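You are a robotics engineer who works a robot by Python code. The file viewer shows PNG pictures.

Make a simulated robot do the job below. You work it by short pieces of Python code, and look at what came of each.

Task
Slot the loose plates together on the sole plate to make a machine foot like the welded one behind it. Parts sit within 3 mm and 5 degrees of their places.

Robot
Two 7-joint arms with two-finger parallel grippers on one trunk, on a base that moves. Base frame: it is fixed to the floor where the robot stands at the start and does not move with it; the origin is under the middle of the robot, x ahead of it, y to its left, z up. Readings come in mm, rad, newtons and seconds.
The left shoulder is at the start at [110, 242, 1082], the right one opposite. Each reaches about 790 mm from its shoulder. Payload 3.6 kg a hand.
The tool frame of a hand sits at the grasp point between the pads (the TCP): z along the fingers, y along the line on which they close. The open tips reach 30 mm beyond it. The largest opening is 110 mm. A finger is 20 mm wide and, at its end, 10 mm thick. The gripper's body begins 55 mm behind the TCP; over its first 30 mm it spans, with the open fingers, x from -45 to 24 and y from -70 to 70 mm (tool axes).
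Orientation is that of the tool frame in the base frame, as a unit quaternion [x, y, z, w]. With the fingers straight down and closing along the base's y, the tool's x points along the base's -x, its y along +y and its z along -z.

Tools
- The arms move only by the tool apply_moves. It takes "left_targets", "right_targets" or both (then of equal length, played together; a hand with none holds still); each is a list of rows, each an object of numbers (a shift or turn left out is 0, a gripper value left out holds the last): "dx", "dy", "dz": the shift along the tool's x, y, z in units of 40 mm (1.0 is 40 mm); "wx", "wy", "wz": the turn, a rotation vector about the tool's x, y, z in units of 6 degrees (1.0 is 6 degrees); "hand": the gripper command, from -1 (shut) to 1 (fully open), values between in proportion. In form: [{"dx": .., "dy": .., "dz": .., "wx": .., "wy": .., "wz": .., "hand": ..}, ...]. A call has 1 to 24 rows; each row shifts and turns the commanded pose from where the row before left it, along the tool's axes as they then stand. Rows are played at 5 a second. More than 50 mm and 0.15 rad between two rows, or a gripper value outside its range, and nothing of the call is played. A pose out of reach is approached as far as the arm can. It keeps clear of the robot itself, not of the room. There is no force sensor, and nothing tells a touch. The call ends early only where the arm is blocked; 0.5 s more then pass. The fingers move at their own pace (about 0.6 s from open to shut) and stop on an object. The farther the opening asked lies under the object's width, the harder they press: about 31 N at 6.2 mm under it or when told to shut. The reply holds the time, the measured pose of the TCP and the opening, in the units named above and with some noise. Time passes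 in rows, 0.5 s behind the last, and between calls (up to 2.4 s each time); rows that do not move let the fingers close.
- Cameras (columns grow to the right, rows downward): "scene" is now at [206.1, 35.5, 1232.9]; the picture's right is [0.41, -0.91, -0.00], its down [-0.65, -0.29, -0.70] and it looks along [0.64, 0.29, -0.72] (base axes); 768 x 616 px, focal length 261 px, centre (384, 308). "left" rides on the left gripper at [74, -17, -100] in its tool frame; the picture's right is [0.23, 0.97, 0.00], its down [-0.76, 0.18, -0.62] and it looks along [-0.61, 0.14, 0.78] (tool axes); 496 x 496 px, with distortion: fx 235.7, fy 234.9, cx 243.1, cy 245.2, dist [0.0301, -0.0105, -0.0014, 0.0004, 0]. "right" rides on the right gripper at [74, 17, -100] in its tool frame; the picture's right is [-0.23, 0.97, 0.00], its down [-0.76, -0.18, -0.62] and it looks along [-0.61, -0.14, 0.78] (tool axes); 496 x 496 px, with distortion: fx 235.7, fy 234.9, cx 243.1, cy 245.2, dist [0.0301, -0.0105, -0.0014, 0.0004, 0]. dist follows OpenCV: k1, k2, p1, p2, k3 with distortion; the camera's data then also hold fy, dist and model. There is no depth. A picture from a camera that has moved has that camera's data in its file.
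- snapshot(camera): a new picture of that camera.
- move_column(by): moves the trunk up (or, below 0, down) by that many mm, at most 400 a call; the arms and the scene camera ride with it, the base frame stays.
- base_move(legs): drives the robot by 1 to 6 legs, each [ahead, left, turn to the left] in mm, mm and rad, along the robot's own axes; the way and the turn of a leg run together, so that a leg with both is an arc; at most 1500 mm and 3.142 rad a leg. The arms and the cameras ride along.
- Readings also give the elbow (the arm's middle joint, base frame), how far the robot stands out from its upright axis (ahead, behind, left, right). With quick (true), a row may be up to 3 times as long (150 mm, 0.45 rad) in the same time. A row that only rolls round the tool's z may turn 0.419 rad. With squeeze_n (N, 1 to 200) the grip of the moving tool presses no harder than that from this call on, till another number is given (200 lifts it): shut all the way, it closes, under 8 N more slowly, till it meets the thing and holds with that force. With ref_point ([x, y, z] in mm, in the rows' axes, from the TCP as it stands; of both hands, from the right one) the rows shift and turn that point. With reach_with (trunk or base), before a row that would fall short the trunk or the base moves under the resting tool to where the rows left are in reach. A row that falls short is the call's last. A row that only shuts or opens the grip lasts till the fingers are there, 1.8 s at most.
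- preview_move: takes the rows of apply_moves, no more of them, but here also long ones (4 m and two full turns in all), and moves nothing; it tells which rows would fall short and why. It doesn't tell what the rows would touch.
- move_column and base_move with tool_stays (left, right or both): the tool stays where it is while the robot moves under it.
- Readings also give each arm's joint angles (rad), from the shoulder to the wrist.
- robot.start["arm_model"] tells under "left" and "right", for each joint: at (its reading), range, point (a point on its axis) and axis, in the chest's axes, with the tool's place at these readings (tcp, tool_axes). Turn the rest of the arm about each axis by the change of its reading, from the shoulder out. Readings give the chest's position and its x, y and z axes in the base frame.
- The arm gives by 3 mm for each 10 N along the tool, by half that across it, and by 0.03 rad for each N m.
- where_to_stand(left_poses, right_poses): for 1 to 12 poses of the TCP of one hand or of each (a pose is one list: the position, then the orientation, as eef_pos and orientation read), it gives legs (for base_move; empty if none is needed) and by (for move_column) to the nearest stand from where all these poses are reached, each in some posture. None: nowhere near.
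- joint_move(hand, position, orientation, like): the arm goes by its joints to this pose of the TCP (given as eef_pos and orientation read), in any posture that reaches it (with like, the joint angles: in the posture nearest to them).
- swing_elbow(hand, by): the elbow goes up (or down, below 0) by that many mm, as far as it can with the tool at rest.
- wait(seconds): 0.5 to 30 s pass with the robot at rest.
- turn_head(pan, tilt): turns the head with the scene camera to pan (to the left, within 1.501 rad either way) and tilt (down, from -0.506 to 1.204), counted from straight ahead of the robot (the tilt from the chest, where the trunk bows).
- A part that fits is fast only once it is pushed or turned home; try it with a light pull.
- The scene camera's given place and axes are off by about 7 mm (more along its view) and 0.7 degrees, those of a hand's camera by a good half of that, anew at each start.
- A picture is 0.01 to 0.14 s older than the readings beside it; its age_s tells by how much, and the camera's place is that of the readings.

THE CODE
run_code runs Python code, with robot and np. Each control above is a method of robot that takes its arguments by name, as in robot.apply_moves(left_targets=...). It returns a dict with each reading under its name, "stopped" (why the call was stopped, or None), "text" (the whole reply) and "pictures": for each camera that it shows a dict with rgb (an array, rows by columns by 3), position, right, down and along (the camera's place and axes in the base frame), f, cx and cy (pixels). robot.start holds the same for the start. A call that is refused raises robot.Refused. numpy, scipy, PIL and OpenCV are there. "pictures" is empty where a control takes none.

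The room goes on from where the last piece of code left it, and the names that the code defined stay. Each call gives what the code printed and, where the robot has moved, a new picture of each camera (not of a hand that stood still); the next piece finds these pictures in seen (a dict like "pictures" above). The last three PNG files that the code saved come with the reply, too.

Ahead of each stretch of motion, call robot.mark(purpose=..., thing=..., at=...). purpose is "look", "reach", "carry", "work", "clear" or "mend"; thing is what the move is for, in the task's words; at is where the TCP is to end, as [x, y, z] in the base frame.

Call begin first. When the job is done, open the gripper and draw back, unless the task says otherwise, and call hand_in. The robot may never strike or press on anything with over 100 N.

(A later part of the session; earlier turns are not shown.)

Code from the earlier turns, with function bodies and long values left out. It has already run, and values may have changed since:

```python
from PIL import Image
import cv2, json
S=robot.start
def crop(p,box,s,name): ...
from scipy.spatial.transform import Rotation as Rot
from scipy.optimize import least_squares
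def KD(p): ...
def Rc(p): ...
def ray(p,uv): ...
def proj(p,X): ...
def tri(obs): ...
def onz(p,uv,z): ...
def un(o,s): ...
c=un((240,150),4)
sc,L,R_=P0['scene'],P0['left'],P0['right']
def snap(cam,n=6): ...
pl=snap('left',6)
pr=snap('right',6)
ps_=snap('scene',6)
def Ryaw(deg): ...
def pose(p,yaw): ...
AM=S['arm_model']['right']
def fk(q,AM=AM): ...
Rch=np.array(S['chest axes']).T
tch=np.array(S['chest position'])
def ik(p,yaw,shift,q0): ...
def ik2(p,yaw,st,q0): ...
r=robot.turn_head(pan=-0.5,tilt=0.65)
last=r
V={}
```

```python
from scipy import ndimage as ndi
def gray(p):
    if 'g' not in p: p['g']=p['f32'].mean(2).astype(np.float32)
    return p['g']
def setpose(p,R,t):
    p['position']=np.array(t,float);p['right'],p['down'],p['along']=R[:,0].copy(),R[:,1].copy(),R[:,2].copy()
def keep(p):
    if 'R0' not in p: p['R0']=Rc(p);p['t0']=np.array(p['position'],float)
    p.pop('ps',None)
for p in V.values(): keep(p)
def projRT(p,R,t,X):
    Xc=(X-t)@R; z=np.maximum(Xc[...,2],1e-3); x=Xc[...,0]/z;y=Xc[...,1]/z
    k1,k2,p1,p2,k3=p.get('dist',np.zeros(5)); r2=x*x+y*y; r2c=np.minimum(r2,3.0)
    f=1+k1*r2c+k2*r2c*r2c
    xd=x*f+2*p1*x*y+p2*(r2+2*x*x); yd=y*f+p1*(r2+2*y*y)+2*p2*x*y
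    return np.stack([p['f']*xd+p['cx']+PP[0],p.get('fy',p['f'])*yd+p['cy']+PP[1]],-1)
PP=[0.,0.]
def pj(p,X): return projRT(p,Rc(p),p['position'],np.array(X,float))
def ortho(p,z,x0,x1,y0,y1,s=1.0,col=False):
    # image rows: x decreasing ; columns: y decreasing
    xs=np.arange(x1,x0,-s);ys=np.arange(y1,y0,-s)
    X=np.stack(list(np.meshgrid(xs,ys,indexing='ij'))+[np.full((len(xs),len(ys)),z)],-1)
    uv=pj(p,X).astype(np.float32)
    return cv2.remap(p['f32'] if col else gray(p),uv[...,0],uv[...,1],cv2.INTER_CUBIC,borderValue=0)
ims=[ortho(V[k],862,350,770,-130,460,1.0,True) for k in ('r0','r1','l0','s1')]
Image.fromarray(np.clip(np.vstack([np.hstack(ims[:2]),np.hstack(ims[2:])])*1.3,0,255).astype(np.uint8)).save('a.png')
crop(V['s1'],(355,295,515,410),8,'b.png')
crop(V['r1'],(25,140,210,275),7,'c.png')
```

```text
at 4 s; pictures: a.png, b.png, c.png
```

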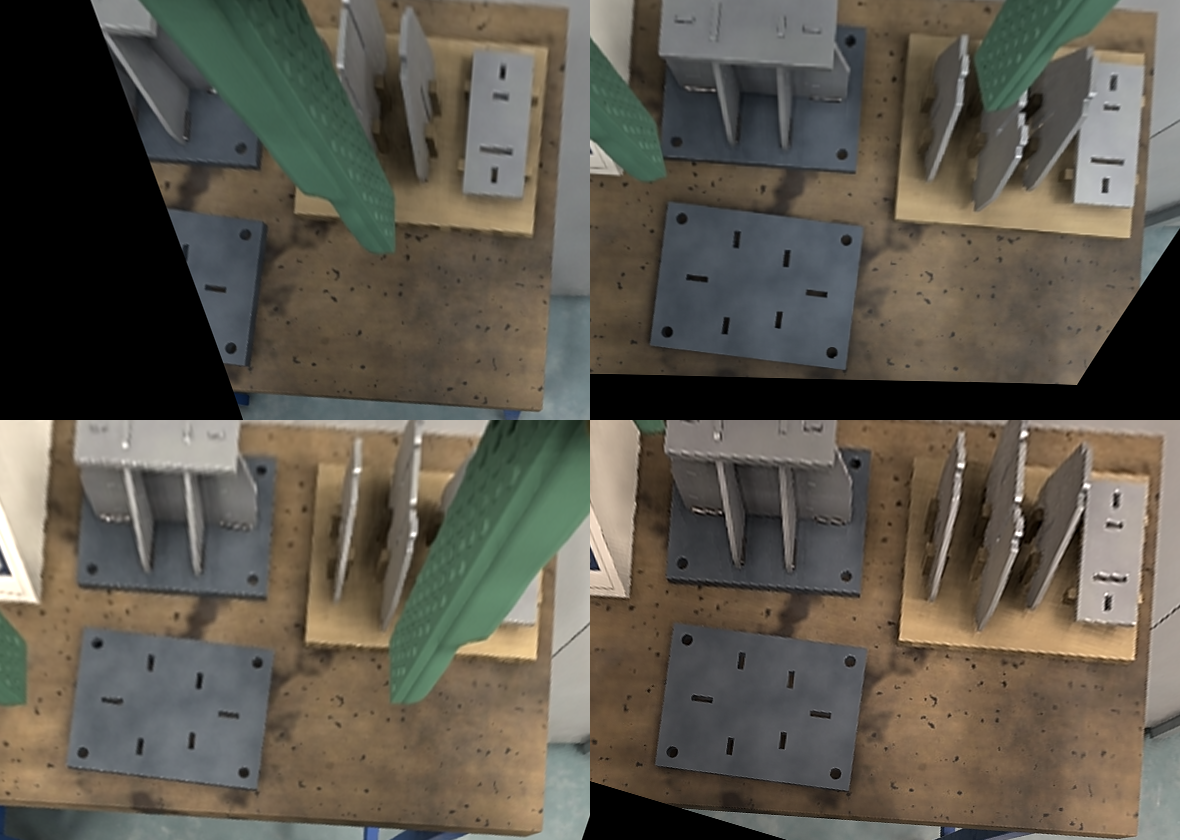

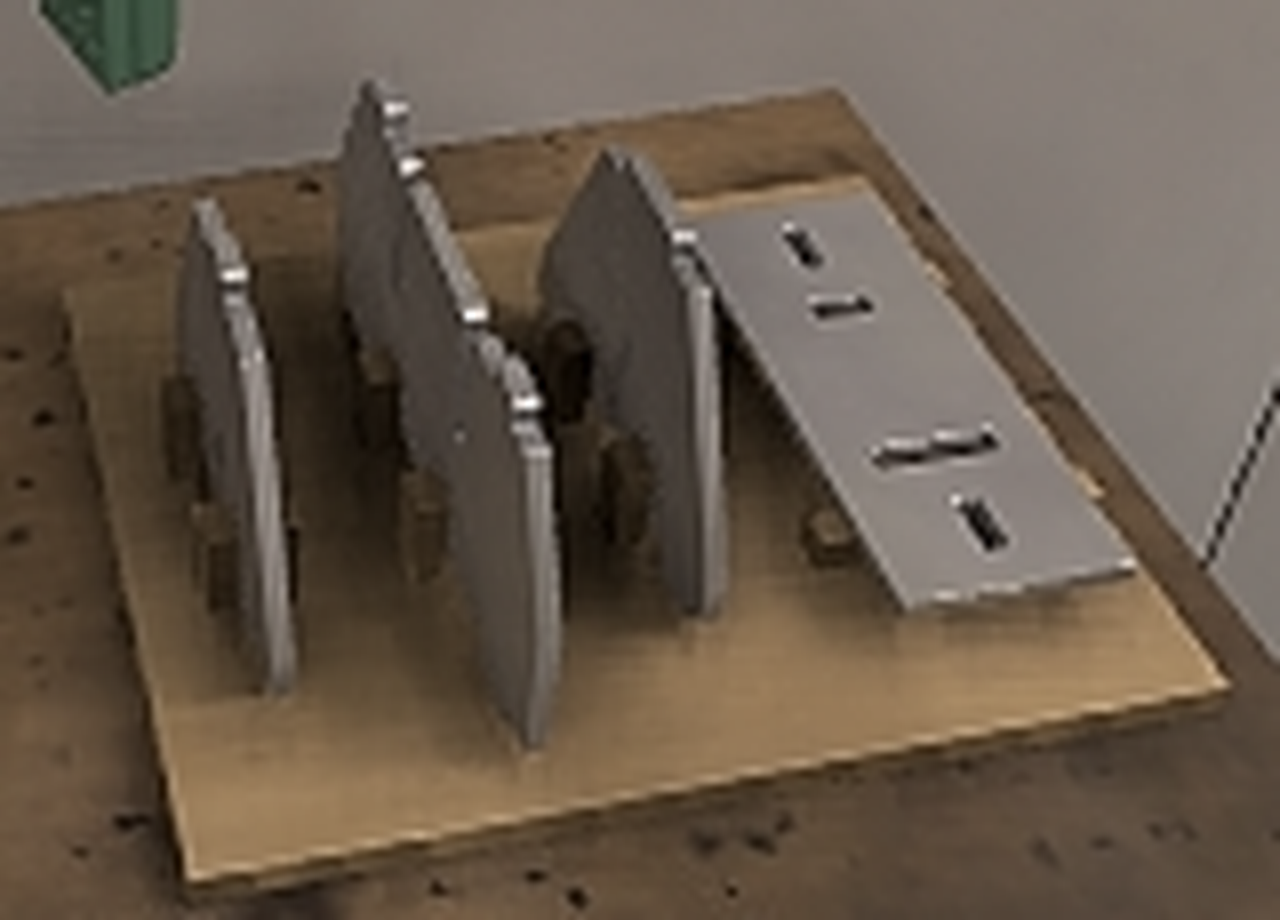

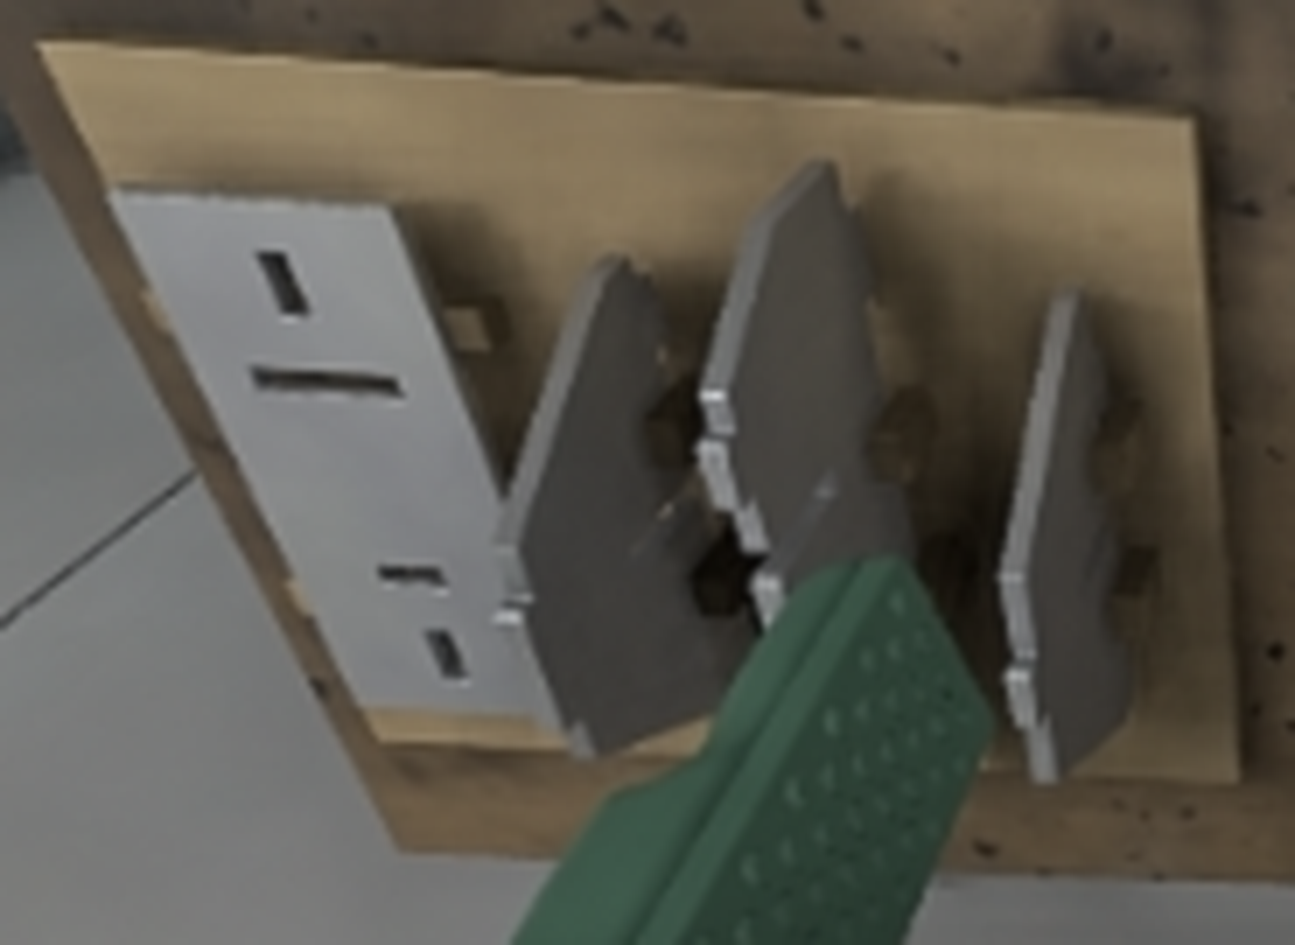

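```python
CMD={'p':np.array([511.9,228.2,1122.0]),'R':Ryaw(11.92),'h':1.0}
LOG=[]
def hv(mm): return float(np.clip(mm/55.-1,-1,1))
def mkrows(ps,Rs,hs):
    rows=[];p=CMD['p'].copy();R=CMD['R']
    for q,Q,h in zip(ps,Rs,hs):
        d=R.inv().apply(q-p)/40.;w=np.degrees((R.inv()*Q).as_rotvec())/6.
        row=dict(dx=float(d[0]),dy=float(d[1]),dz=float(d[2]),wx=float(w[0]),wy=float(w[1]),wz=float(w[2]))
        if h is not None: row['hand']=float(h)
        rows.append(row);p=np.array(q,float);R=Q
    return rows
def yawof(R):
    m=R.as_matrix();return np.degrees(np.arctan2(-m[1,0],-m[0,0]))
def play(ps,Rs,hs,preview=False,**kw):
    global last
    rows=mkrows(ps,Rs,hs)
    if preview: return robot.preview_move(right_targets=rows)['text']
    r=robot.apply_moves(right_targets=rows,**kw);last=r
    CMD['p']=np.array(ps[-1],float);CMD['R']=Rs[-1]
    for h in hs:
        if h is not None: CMD['h']=h
    Rm=Rot.from_quat(r['right_orientation'])
    LOG.append(dict(p=CMD['p'].copy(),R=CMD['R'],r={k:v for k,v in r.items() if k!='pictures'}))
    print('t',r['time_s'],'stopped',r['stopped'],'| cmd',CMD['p'],'meas-cmd',np.array(r['right_eef_pos'])-CMD['p'],'rot err(deg)',np.degrees((Rm*CMD['R'].inv()).as_rotvec()),'open',r['right_opening'],'q',r['right_joint angles'],'chest',r['chest position'])
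    return r
def ease(n):
    s=np.arange(1,n+1)/n;return 0.5*s+0.5*(3*s*s-2*s**3)
def line(p,R=None,n=None,opening=None,step=30.,**kw):
    p=np.array(p,float);R=CMD['R'] if R is None else R
    rv=(CMD['R'].inv()*R).as_rotvec()
    if n is None: n=int(max(1,np.ceil(np.linalg.norm(p-CMD['p'])/step),np.ceil(np.linalg.norm(rv)/0.11)))
    s=ease(n)
    ps=[CMD['p']+(p-CMD['p'])*k for k in s];Rs=[CMD['R']*Rot.from_rotvec(rv*k) for k in s]
    hs=[None]*n if opening is None else [CMD['h']+(hv(opening)-CMD['h'])*k for k in s]
    return play(ps,Rs,hs,**kw)
def view(name,cam='right',n=8):
    p=snap(cam,n);keep(p);p['cam']=cam;p['cmd']=(CMD['p'].copy(),CMD['R']);p['read']=(np.array(last['right_eef_pos']),Rot.from_quat(last['right_orientation']));p['open']=last['right_opening'];V[name]=p;return p
for k,p in V.items(): p['cam']={'r':'right','l':'left','s':'scene'}[k[0]]
V['r1']['cmd']=(CMD['p'].copy(),CMD['R'])
print(line((631,72,935),Ryaw(-4),preview=True))
robot.mark(purpose="reach",thing="web plate (long loose plate)",at=[631,72,935])
line((565,158,1062),Ryaw(5),opening=75);view('r2')
line((610,99,1018),Ryaw(-1),opening=55);view('r3')
crop(V['r2'],(0,0,496,330),3,'a.png');crop(V['r3'],(0,0,496,330),3,'b.png')
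```

```text
every row is in reach
t 5.5 stopped None | cmd [ 565.  158. 1062.] meas-cmd [0.1 0.4 0.1] rot err(deg) [0.11 0.   0.27] open 75.1 q [2.384, 0.675, -1.677, 1.951, -1.744, 2.009, -2.421] chest [189.1, 230.5, 1086.7]
t 6.6 stopped None | cmd [ 610.   99. 1018.] meas-cmd [ 0.2 -1.1  0. ] rot err(deg) [ 0.12  0.11 -0.03] open 55.0 q [2.33, 0.848, -1.785, 1.946, -1.845, 1.962, -2.491] chest [189.0, 230.5, 1086.7]
at 7 s; pictures: scene, right, a.png, b.png
```

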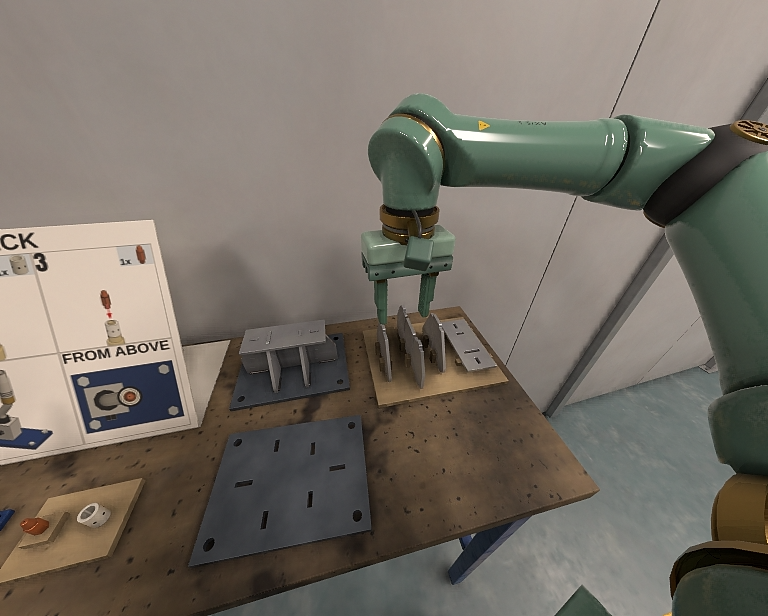

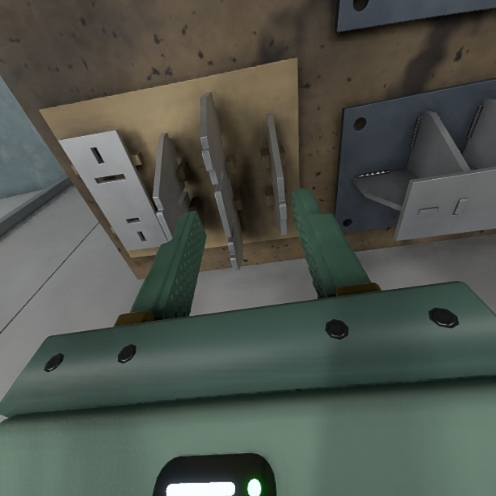

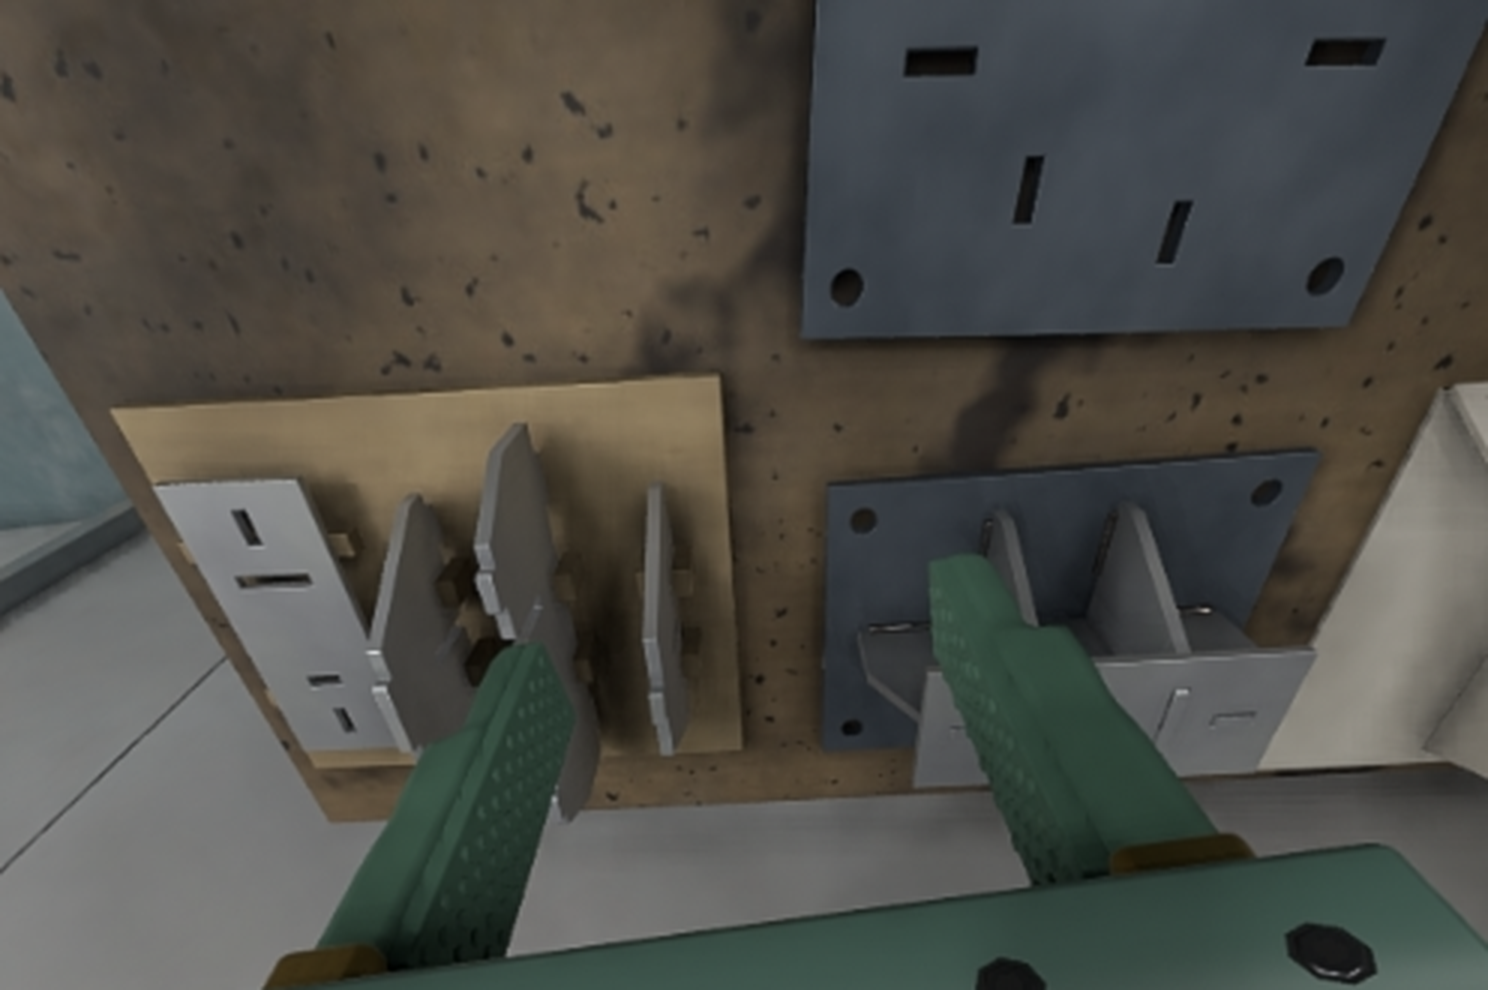

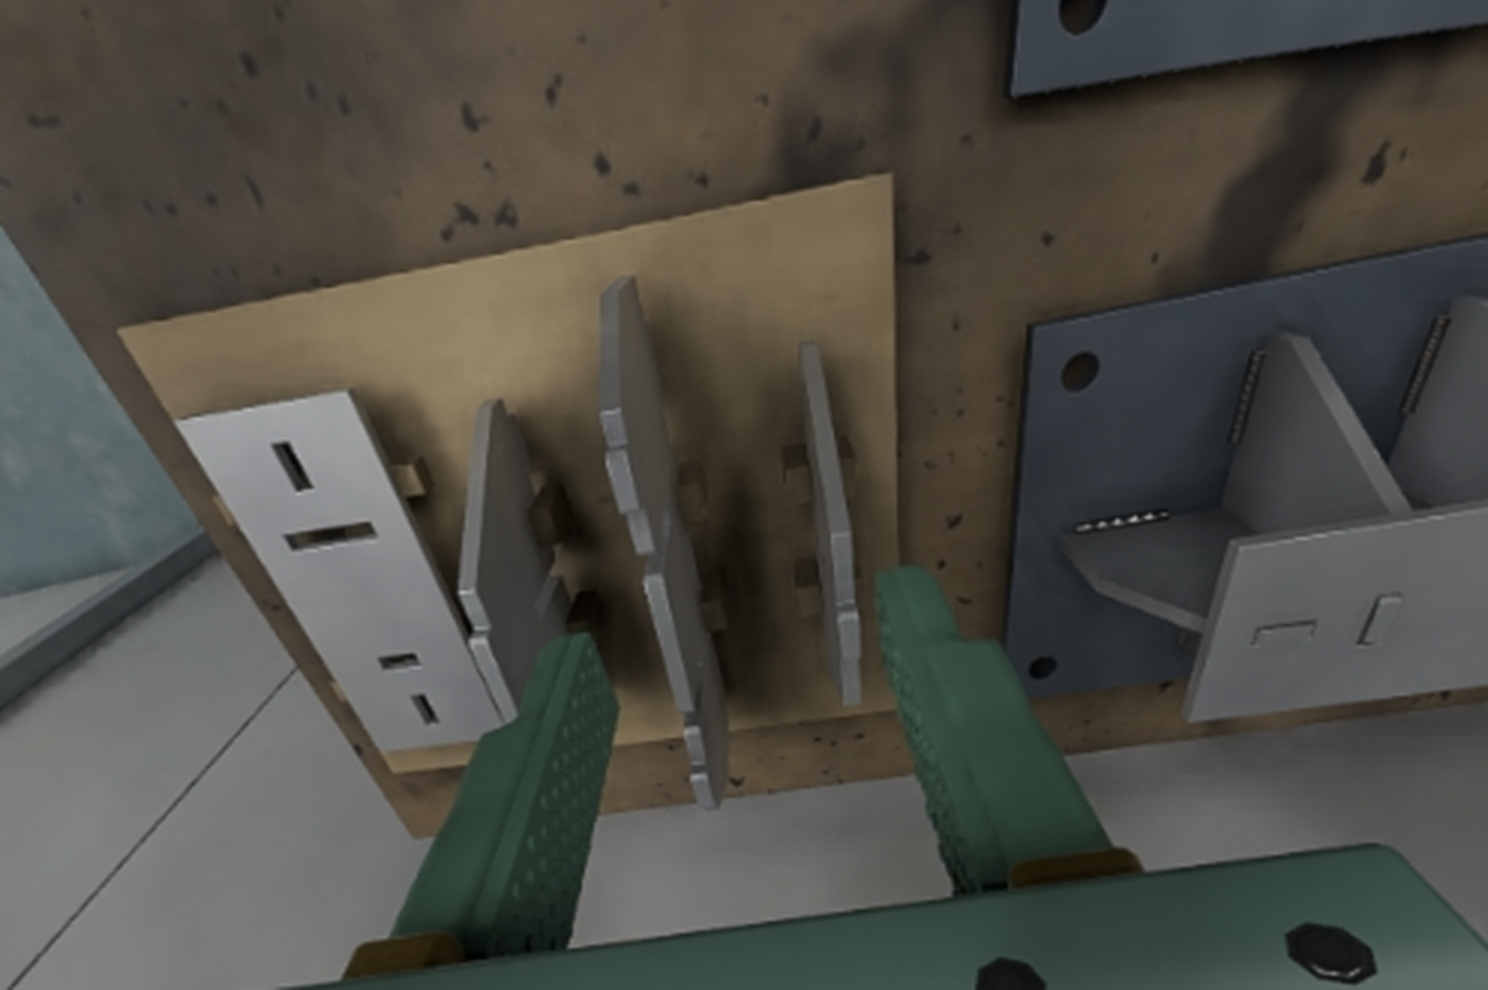

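```python
crop(V['r3'],(140,80,320,280),6,'a.png');crop(V['r2'],(110,130,250,280),8,'b.png')
u3=un((0,0),3);r2,r3,r1=V['r2'],V['r3'],V['r1']
pts={'boardFL':[(r2,u3(719,376)),(r3,u3(891,174)),(r1,un((25,140),7)(1194,120))],
'boardFR':[(r2,u3(111,408)),(r3,u3(117,329)),(r1,un((25,140),7)(37,43)),(R_,c(79,230))],
'boardBL':[(r2,u3(742,749)),(r1,un((25,140),7)(1240,779))],
'boardBR':[(r2,u3(314,767)),(r3,u3(395,772)),(R_,c(113,523))],
'topFL':[(r2,u3(298,479)),(r3,u3(349,391)),(R_,c(248,282))],'topFR':[(r2,u3(157,486)),(r3,u3(178,422)),(R_,c(116,296))],'topBR':[(r2,u3(303,750)),(r3,u3(386,751)),(R_,c(138,509))],
'soleBR':[(r2,u3(804,337)),(r3,u3(1011,96)),(r1,(216.5,151))],'soleBL':[(r2,u3(1348,325)),(r1,(346,164))],
'hBR':[(r2,u3(846,287)),(r3,u3(1082,10)),(R_,c(818,77))],
'wsFR':[(r2,u3(828,485)),(r3,u3(1029,325))],'whFR':[(r2,u3(863,520)),(r3,u3(1079,371)),(R_,c(771,263))],'whBR':[(r2,u3(851,728)),(r3,u3(1042,667))],
'wtFR':[(r2,u3(930,672)),(r3,u3(1238,546)),(r1,(240,237.5))],'wtBR':[(r2,u3(915,786)),(r3,u3(1189,721)),(r1,(238.5,265))],'wtFL':[(r2,u3(1312,649)),(r1,(330,240.5))],
'speck':[(r2,u3(744,428)),(r3,u3(917,257))],'speck2':[(r2,u3(507,340)),(r3,u3(602,164))],
'webshoulder':[(r2,u3(483,544)),(r3,u3(612,411))],'webtab':[(r2,u3(484,575)),(r3,u3(615,452))],'webfront':[(r2,u3(519,425)),(r3,u3(625,278))],
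'Ashoulder':[(r2,u3(374,652)),(r3,u3(467,592))],'Atab':[(r2,u3(379,688)),(r3,u3(478,635))],'Afront':[(r2,u3(416,495)),(r3,u3(491,401))],
'Bshoulder':[(r2,u3(652,640)),(r3,u3(840,533))],'Btab':[(r2,u3(657,695)),(r3,u3(849,614))],'Bfront':[(r2,u3(655,486)),(r3,u3(808,343))],'Bback':[(r2,u3(668,752)),(r3,u3(851,702))],
}
for k,v in pts.items(): print(k,*tri(v))
for k in ('r1','r2','r3'):
    p=V[k];print(k,p['cmd'][1].inv().apply(p['t0']-p['cmd'][0]),np.round((p['cmd'][1].inv().as_matrix()@p['R0']).T,4).tolist())
```

```text
boardFL [549.3  157.2  870.93] [0.7, 0.6, 0.6]
boardFR [529.97 -71.   871.91] [0.2, 0.2, 0.2, 0.4]
boardBL [734.29 141.29 863.96] [0.6, 0.6]
boardBR [708.6  -86.18 872.7 ] [0.4, 0.6, 0.4]
topFL [559.98  -5.8  888.19] [0.2, 0.4, 0.6]
topFR [555.51 -60.62 887.16] [0.3, 0.3, 0.1]
topBR [685.26 -70.87 888.5 ] [1.1, 1.1, 0.3]
soleBR [541.66 189.04 870.1 ] [0.3, 0.2, 0.2]
soleBL [567.04 381.99 865.87] [0.3, 0.3]
hBR [528.78 204.35 875.09] [1.1, 1.5, 1.3]
wsFR [595.58 194.56 870.41] [0.0, 0.0]
whFR [609.88 207.66 876.96] [0.3, 0.7, 0.6]
whBR [718.9  199.26 876.74] [0.3, 0.3]
wtFR [640.1  220.72 947.65] [0.4, 0.3, 0.1]
wtBR [695.09 216.64 948.2 ] [0.3, 0.7, 0.5]
wtFL [652.03 353.85 943.48] [0.0, 0.0]
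speck [570.08 163.57 867.56] [0.3, 0.3]
speck2 [528.24  82.53 868.94] [0.2, 0.2]
webshoulder [570.42  80.38 950.15] [0.4, 0.4]
webtab [577.26  79.76 957.06] [0.0, 0.0]
webfront [552.88  82.27 885.02] [0.1, 0.1]
Ashoulder [602.59  29.32 950.63] [0.0, 0.0]
Atab [608.43  33.84 964.76] [0.2, 0.2]
Afront [573.82  30.74 878.77] [0.5, 0.5]
Bshoulder [610.48 125.11 951.04] [0.2, 0.2]
Btab [629.07 123.65 957.67] [0.1, 0.1]
Bfront [579.48 127.89 890.85] [0.1, 0.1]
Bback [662.63 120.46 949.18] [0.4, 0.4]
r1 [  73.6    16.87 -100.2 ] [[-0.2277, 0.9737, -0.0009], [-0.7621, -0.1788, -0.6223], [-0.6061, -0.141, 0.7828]]
r2 [ 73.66  17.39 -98.6 ] [[-0.2244, 0.9745, -0.0016], [-0.7598, -0.176, -0.6259], [-0.6103, -0.1392, 0.7799]]
r3 [ 73.68  15.22 -99.5 ] [[-0.2281, 0.9736, -0.0039], [-0.7602, -0.1806, -0.6241], [-0.6084, -0.1394, 0.7813]]
at 7 s; pictures: a.png, b.png
```

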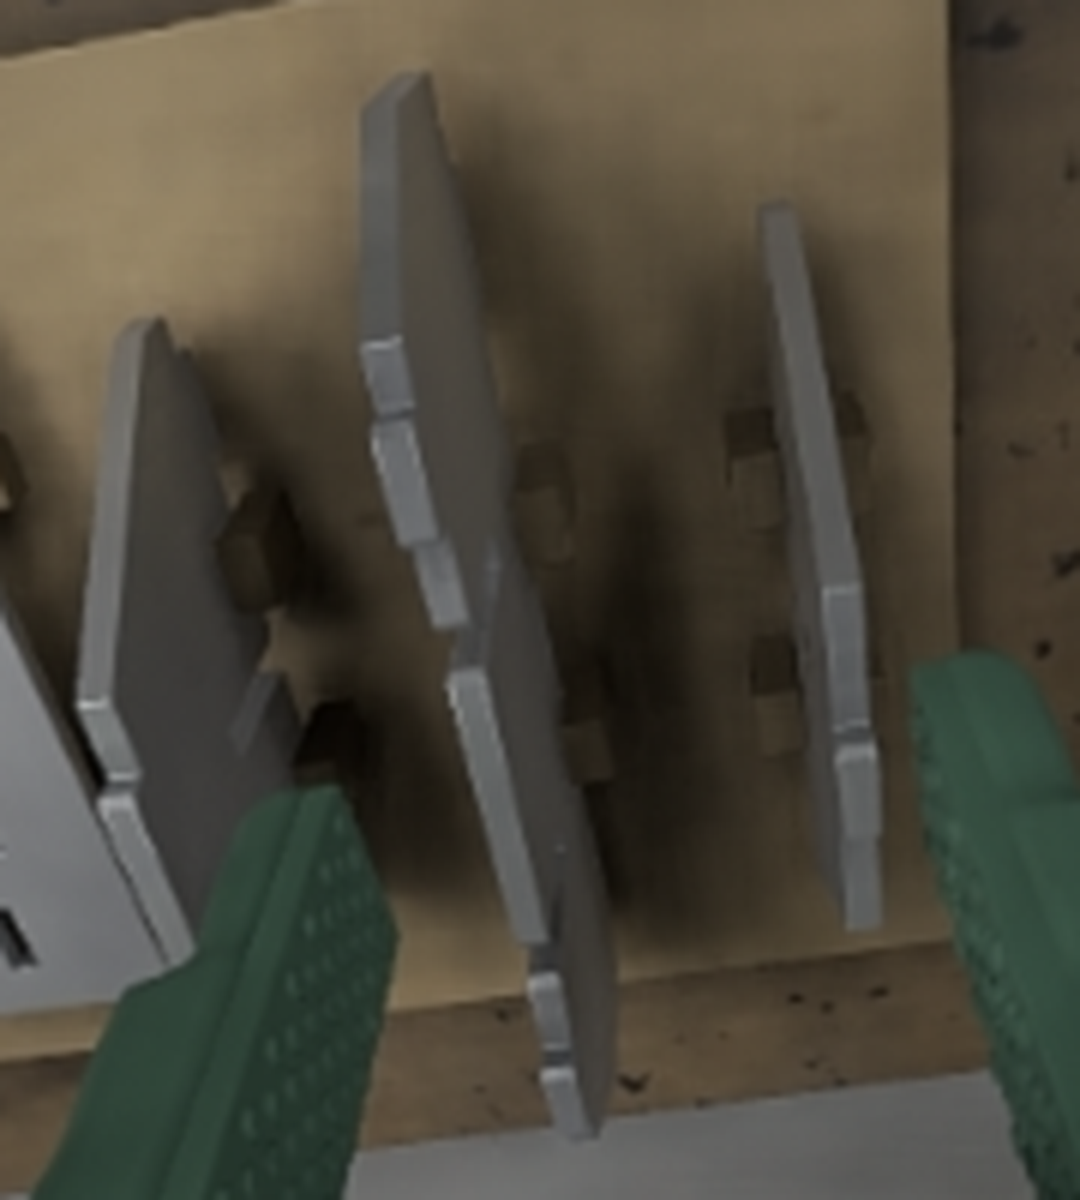

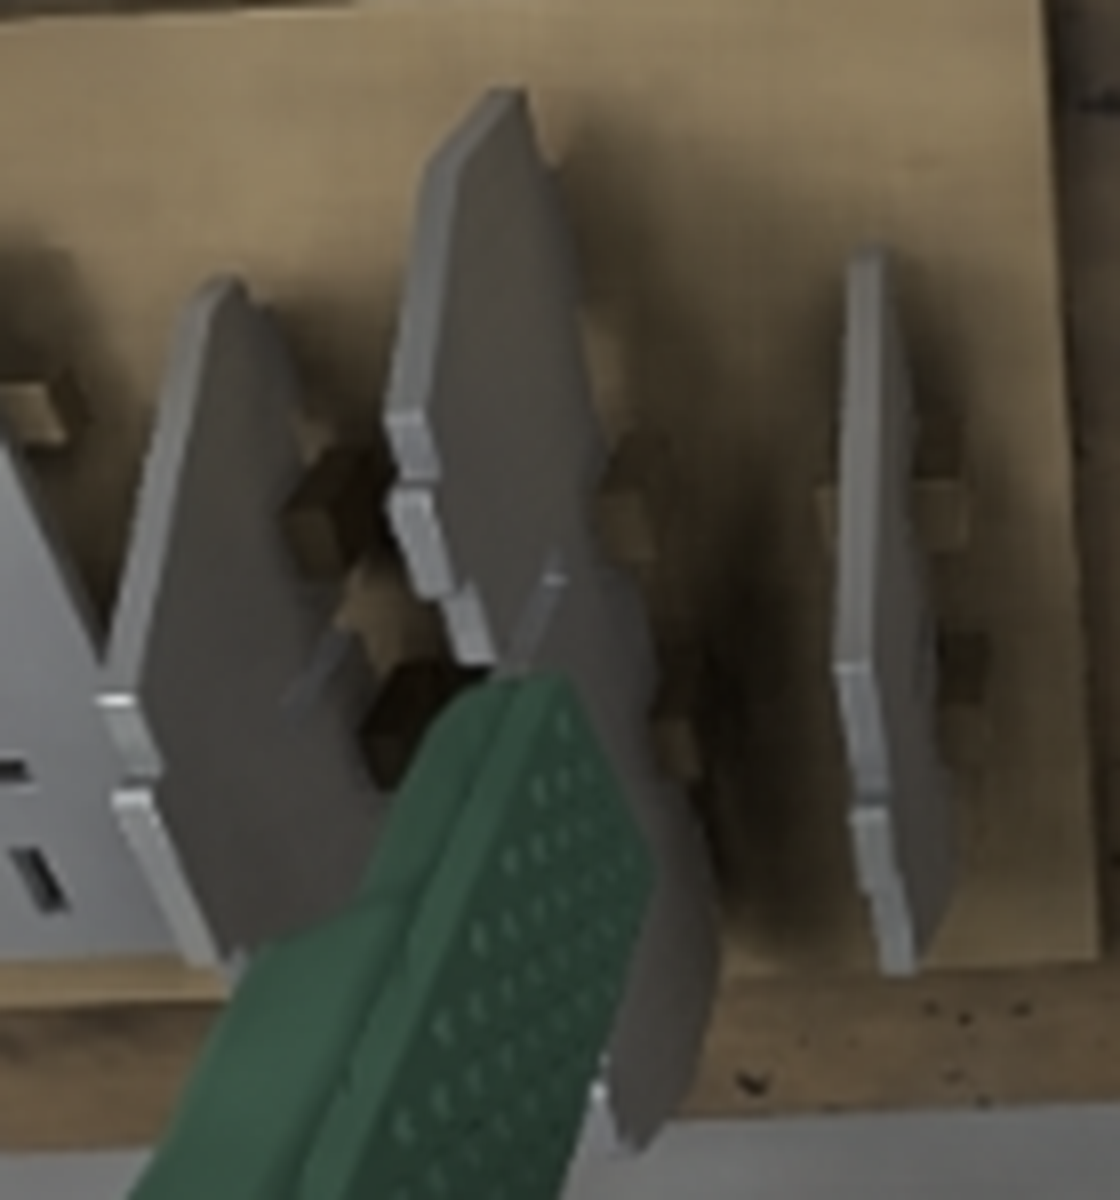

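```python
P={};SIG={};P00={}
def par(n,v,s):
    P[n]=float(v);SIG[n]=float(s);P00[n]=float(v)
AX=['x','y','z','rx','ry','rz']
def parpose(n,v,s):
    for a,b,c_ in zip(AX,v,s): par(n+'.'+a,b,c_)
def rmat(rx,ry,rz):
    rx,ry,rz=np.radians([rx,ry,rz]);a,b=np.cos(rx),np.sin(rx);c_,d=np.cos(ry),np.sin(ry);e,f=np.cos(rz),np.sin(rz)
    return np.array([[e,-f,0],[f,e,0],[0,0,1]])@np.array([[c_,0,d],[0,1,0],[-d,0,c_]])@np.array([[1,0,0],[0,a,-b],[0,b,a]])
def gp(n,P=P): return rmat(P[n+'.rx'],P[n+'.ry'],P[n+'.rz']),np.array([P[n+'.x'],P[n+'.y'],P[n+'.z']])
def rect(u,v,a,b): return np.array([[u-a/2,v-b/2],[u+a/2,v-b/2],[u+a/2,v+b/2],[u-a/2,v+b/2]])
_an=np.arange(12)*np.pi/6
def circ(u,v,r): return np.c_[u+r*np.cos(_an),v+r*np.sin(_an)]
UP=np.array([[1,0,0],[0,0,-1],[0,1,0.]])  # (u,v,w)->(x,z,-y)
I3=np.eye(3)
def sh_sole(P):
    lo=[rect(0,0,P['so.a'],P['so.b'])]
    for k in ('wL','wR','AF','AB','BF','BB'):
        l,w=P['so.%sl'%k[0]],P['so.%sw'%k[0]]
        lo.append(rect(P['so.%su'%k],P['so.%sv'%k],*((w,l) if k[0]=='w' else (l,w))))
    for i in(-1,1):
        for j in(-1,1): lo.append(circ(i*P['so.ha'],j*P['so.hb'],P['so.hr']))
    return lo,-P['so.t'],0,I3
def sh_msole(P):
    lo,a,b,M=sh_sole(P);return lo[:1]+lo[7:],a,b,M
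def sh_board(P): return [rect(0,0,P['bo.a'],P['bo.b'])],-P['bo.t'],0,I3
def sh_top(P):
    lo=[rect(0,0,P['to.a'],P['to.b']),rect(P['to.u1'],0,P['to.l1'],P['to.w1']),rect(P['to.u2'],0,P['to.l2'],P['to.w1']),rect(P['to.uA'],P['to.vA'],P['to.wA'],P['to.lA']),rect(P['to.uB'],P['to.vB'],P['to.wA'],P['to.lB'])]
    return lo,-P['to.t'],0,I3
def sh_mtop(P):
    lo,a,b,M=sh_top(P);return lo[:1],a,b,M
def sh_web(P):
    g=lambda k:P['we.'+k];H=P['H'];d=P['td'];e=P['tu']
    L_,Lt,hk=g('L'),g('Lt'),g('hk');b1,b2,bl=g('b1'),g('b2'),g('bl')/2;t1,t2,tl=g('t1'),g('t2'),g('tl')/2;s1,s2,sw,sd=g('s1'),g('s2'),g('sw')/2,g('sd')
    pts=[(-L_,0),(b1-bl,0),(b1-bl,-d),(b1+bl,-d),(b1+bl,0),(b2-bl,0),(b2-bl,-d),(b2+bl,-d),(b2+bl,0),(L_,0),(L_,hk),(Lt,H),(t2+tl,H),(t2+tl,H+e),(t2-tl,H+e),(t2-tl,H),(s2+sw,H),(s2+sw,sd),(s2-sw,sd),(s2-sw,H),(s1+sw,H),(s1+sw,sd),(s1-sw,sd),(s1-sw,H),(t1+tl,H),(t1+tl,H+e),(t1-tl,H+e),(t1-tl,H),(-Lt,H),(-L_,hk)]
    return [np.array(pts,float)],-g('t')/2,g('t')/2,UP
def sh_rib(n):
    def f(P):
        g=lambda k:P[n+'.'+k] if n+'.'+k in P else P['ri.'+k];H=P['H'];d=P['td'];e=P['tu']
        L_,Lt,hk,b,bl,tl,sw,sd,tc=g('L'),g('Lt'),g('hk'),g('b'),g('bl')/2,g('tl')/2,g('sw')/2,g('sd'),g('tc')
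        pts=[(-L_,0),(-b-bl,0),(-b-bl,-d),(-b+bl,-d),(-b+bl,0),(-sw,0),(-sw,sd),(sw,sd),(sw,0),(b-bl,0),(b-bl,-d),(b+bl,-d),(b+bl,0),(L_,0),(L_,hk),(Lt,H),(tc+tl,H),(tc+tl,H+e),(tc-tl,H+e),(tc-tl,H),(-Lt,H),(-L_,hk)]
        return [np.array(pts,float)],-g('t')/2,g('t')/2,UP
    return f
SH={'sole':sh_sole,'msole':sh_msole,'board':sh_board,'top':sh_top,'mtop':sh_mtop,'web':sh_web,'A':sh_rib('A'),'B':sh_rib('B')}
par('zt',865,10)
for k,v,s in [('a',140,10),('b',193,10),('t',6,1),('ha',56,5),('hb',82,5),('hr',5.3,1),('wl',21,3),('ww',6.5,2),('Al',17,3),('Aw',5.5,2),('Bl',17,3),('Bw',5.5,2),('wLu',0,2),('wLv',59,4),('wRu',0,2),('wRv',-59,4),('AFu',-43,4),('AFv',25,4),('ABu',43,4),('ABv',25,4),('BFu',-30.5,4),('BFv',-25.5,4),('BBu',30.5,4),('BBv',-25.5,4)]: par('so.'+k,v,s)
for k,v,s in [('a',180,10),('b',229,10),('t',6,2)]: par('bo.'+k,v,s)
for k,v,s in [('a',131,5),('b',55,5),('t',5,1.5),('u1',-47,4),('u2',47,4),('l1',15,3),('l2',15,3),('w1',6.5,2),('uA',-25,4),('vA',0,2),('uB',25.5,4),('vB',0,2),('wA',5.5,2),('lA',32,4),('lB',14,3)]: par('to.'+k,v,s)
par('H',72,5);par('td',5.5,1);par('tu',5.5,1.5)
for k,v,s in [('L',77,5),('Lt',62,5),('hk',35,10),('b1',-59,4),('b2',59,4),('bl',19,3),('t1',-47,4),('t2',47,4),('tl',13,3),('s1',-25,4),('s2',25,4),('sw',6,2),('sd',36,5),('t',5.5,1)]: par('we.'+k,v,s)
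for k,v,s in [('L',56,5),('Lt',26,5),('hk',12,8),('bl',15,3),('sw',6.5,2),('sd',36,5),('t',4.5,1)]: par('ri.'+k,v,s)
par('A.b',43,3);par('B.b',30.5,3);par('A.tl',30,4);par('B.tl',12,4);par('A.tc',0,2);par('B.tc',0,2)
flat=[10,10,10,.02,.02,5]
parpose('sole',[484.5,293.5,871,0,0,-7.2],flat);parpose('msole',[670,286,871,0,0,-4.5],flat);parpose('board',[629,35.5,871,0,0,-4.8],flat)
parpose('top0',[623,-38.5,888,0,0,-4.8],flat);parpose('mtop',[673.5,285.5,948,0,0,-4.5],flat)
st=[10,10,10,2,.1,5]
parpose('web0',[631.5,75.3,877,0,0,-4.8],st);parpose('A0',[628,27,877,0,0,-4.8],st);parpose('B0',[636,123,877,0,0,-4.8],st)
BASE=[('sole','sole'),('msole','msole'),('board','board'),('mtop','mtop')]
INST=[('top','top0'),('web','web0'),('A','A0'),('B','B0')]
# hand-eye (camera in tool frame): nominal + delta
u_,s_,vt_=np.linalg.svd(np.array([[-0.2275,0.9738,-0.001],[-0.7607,-0.178,-0.624],[-0.608,-0.141,0.7815]]).T);RHE=u_@vt_;tHE=np.array([74.,17,-100])
parpose('he',[0]*6,[3,3,3,.4,.4,.4])
def HE(P=P):
    R,t=gp('he',P);return R@RHE,tHE+t
def addview(k,inst):
    p=V[k];p['inst']=BASE+list(inst)
    if p['cam']=='right':
        parpose('c'+k,[0]*6,[20]*3+[3]*3)
        Rt=p['R0']@RHE.T;p['Tr']=(Rt,p['t0']-Rt@tHE)
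    else: parpose('c'+k,[0]*6,[7]*3+[.8]*3)
    f=p['f32'];m=((f[...,1]>f[...,0]*1.18+2)&(f[...,1]>f[...,2]*1.08))
    m=ndi.binary_opening(m,iterations=1);p['mask']=ndi.binary_dilation(m,iterations=3)
def toolpose(k,P=P):
    R,t=gp('c'+k,P);Rt,tt=V[k]['Tr'];return R@Rt,tt+t
def campose(k,P=P):
    p=V[k]
    if p['cam']=='right':
        Rt,tt=toolpose(k,P);Rh,th=HE(P);return Rt@Rh,tt+Rt@th
    R,t=gp('c'+k,P);return R@p['R0'],p['t0']+t
def upd():
    for k,p in V.items():
        if 'inst' in p: setpose(p,*campose(k))
def objpose(pk,k,P=P):
    R,t=gp(pk,P)
    if pk.startswith('h_'):   # held: in tool frame flipped so that it reads like the base frame at yaw 0
        Rt,tt=toolpose(k,P);Rt=Rt@np.diag([-1.,1,-1]);return Rt@R,tt+Rt@t
    return R,t
def verts(sh,P=P):
    lo,w0,w1,M=SH[sh](P);a=np.vstack(lo);n=len(a)
    X=np.empty((2*n,3));X[:n,:2]=a;X[n:,:2]=a;X[:n,2]=w0;X[n:,2]=w1
    return X@M.T
def edges(sh):
    lo,w0,w1,M=SH[sh](P);n=sum(map(len,lo));E=[];o=0
    for l in lo:
        m=len(l)
        for i in range(m):
            j=(i+1)%m;E+=[(o+i,o+j),(n+o+i,n+o+j)]
            if m!=12:E.append((o+i,n+o+i))
        o+=m
    return np.array(E)
def hidden(k,X):
    p=V[k];o=p['position'];hid=np.zeros(len(X),bool)
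    for sh,pk in p['inst']:
        lo,w0,w1,M=SH[sh](P);R,t=objpose(pk,k);R=R@M
        O=(o-t)@R;Q=(X-t)@R;D=Q-O;Ln=np.linalg.norm(D,axis=1);smax=1-0.25/Ln
        A_=np.vstack(lo);B_=np.vstack([np.roll(l,-1,0) for l in lo]);Eb=B_-A_
        for w in (w0,w1):
            s=(w-O[2])/np.where(abs(D[:,2])<1e-9,1e-9,D[:,2]);Y=O[:2]+s[:,None]*D[:,:2]
            cr=((A_[None,:,1]>Y[:,None,1])!=(B_[None,:,1]>Y[:,None,1]))&(Y[:,None,0]<A_[None,:,0]+(Y[:,None,1]-A_[None,:,1])*Eb[None,:,0]/np.where(Eb[:,1]==0,1e-9,Eb[:,1])[None])
            hid|=(s>0)&(s<smax)&(cr.sum(1)%2==1)
        den=D[:,None,0]*Eb[None,:,1]-D[:,None,1]*Eb[None,:,0];den=np.where(abs(den)<1e-9,1e-9,den);AO=A_-O[:2]
        s=(AO[:,0]*Eb[:,1]-AO[:,1]*Eb[:,0])[None]/den;tt=(AO[None,:,0]*D[:,None,1]-AO[None,:,1]*D[:,None,0])/den
        w=O[2]+s*D[:,2:3]
        hid|=((s>0)&(s<smax[:,None])&(tt>=0)&(tt<=1)&(w>=w0)&(w<=w1)).any(1)
    return hid
def samples(k,sp=2.0,only=None):
    p=V[k];out=[];Hh,W=p['mask'].shape
    for sh,pk in p['inst']:
        if only and pk not in only: continue
        R,t=objpose(pk,k);X=verts(sh)@R.T+t;E=edges(sh);uv=pj(p,X)
        ln=np.linalg.norm(uv[E[:,0]]-uv[E[:,1]],axis=1);e=[];s=[]
        for i,l in enumerate(ln):
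            if l<2.2 or l>1500: continue
            m=int(max(1,min((l-2)/sp,12+l/(4*sp))));e+=[i]*m;s+=list((1.0+(np.arange(m)+.5)/m*(l-2))/l)
        if not e: continue
        e=E[e];s=np.array(s)[:,None];Y=X[e[:,0]]*(1-s)+X[e[:,1]]*s;u=pj(p,Y);d=pj(p,Y+0.01*(X[e[:,1]]-X[e[:,0]]))-u;d/=np.linalg.norm(d,axis=1)[:,None]+1e-12
        ok=(u[:,0]>4)&(u[:,0]<W-5)&(u[:,1]>4)&(u[:,1]<Hh-5)&((Y-p['position'])@p['along']>20)
        ui=np.clip(np.round(u).astype(int),0,[W-1,Hh-1]);ok&=~p['mask'][ui[:,1],ui[:,0]]
        ok[ok]&=~hidden(k,Y[ok])
        out.append(dict(sh=sh,pk=pk,e=e[ok],s=s[ok],u=u[ok],n=np.c_[-d[ok,1],d[ok,0]]))
    return out
def overlay(k,box,s,name,gain=1.4,meas=False):
    p=V[k];im=np.clip(p['f32'][box[1]:box[3],box[0]:box[2]]*gain,0,255).astype(np.uint8)
    im=cv2.resize(im,None,fx=s,fy=s,interpolation=cv2.INTER_CUBIC)
    for o in (p['ms'] if meas else samples(k,1.0)):
        for u in (o['m'] if meas else o['u']):
            cv2.circle(im,(int(round((u[0]-box[0]+.5)*s-.5)),int(round((u[1]-box[1]+.5)*s-.5))),1,(255,40,40) if not meas else (40,255,255),-1)
    if name: Image.fromarray(im).save(name)
    return im
for k in V: addview(k,INST)
upd()
overlay('r3',(30,0,496,290),3,'a.png');overlay('r2',(30,0,496,290),3,'b.png');overlay('r1',(20,0,420,290),3,'c.png')
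```

```text
at 7 s; pictures: a.png, b.png, c.png
```

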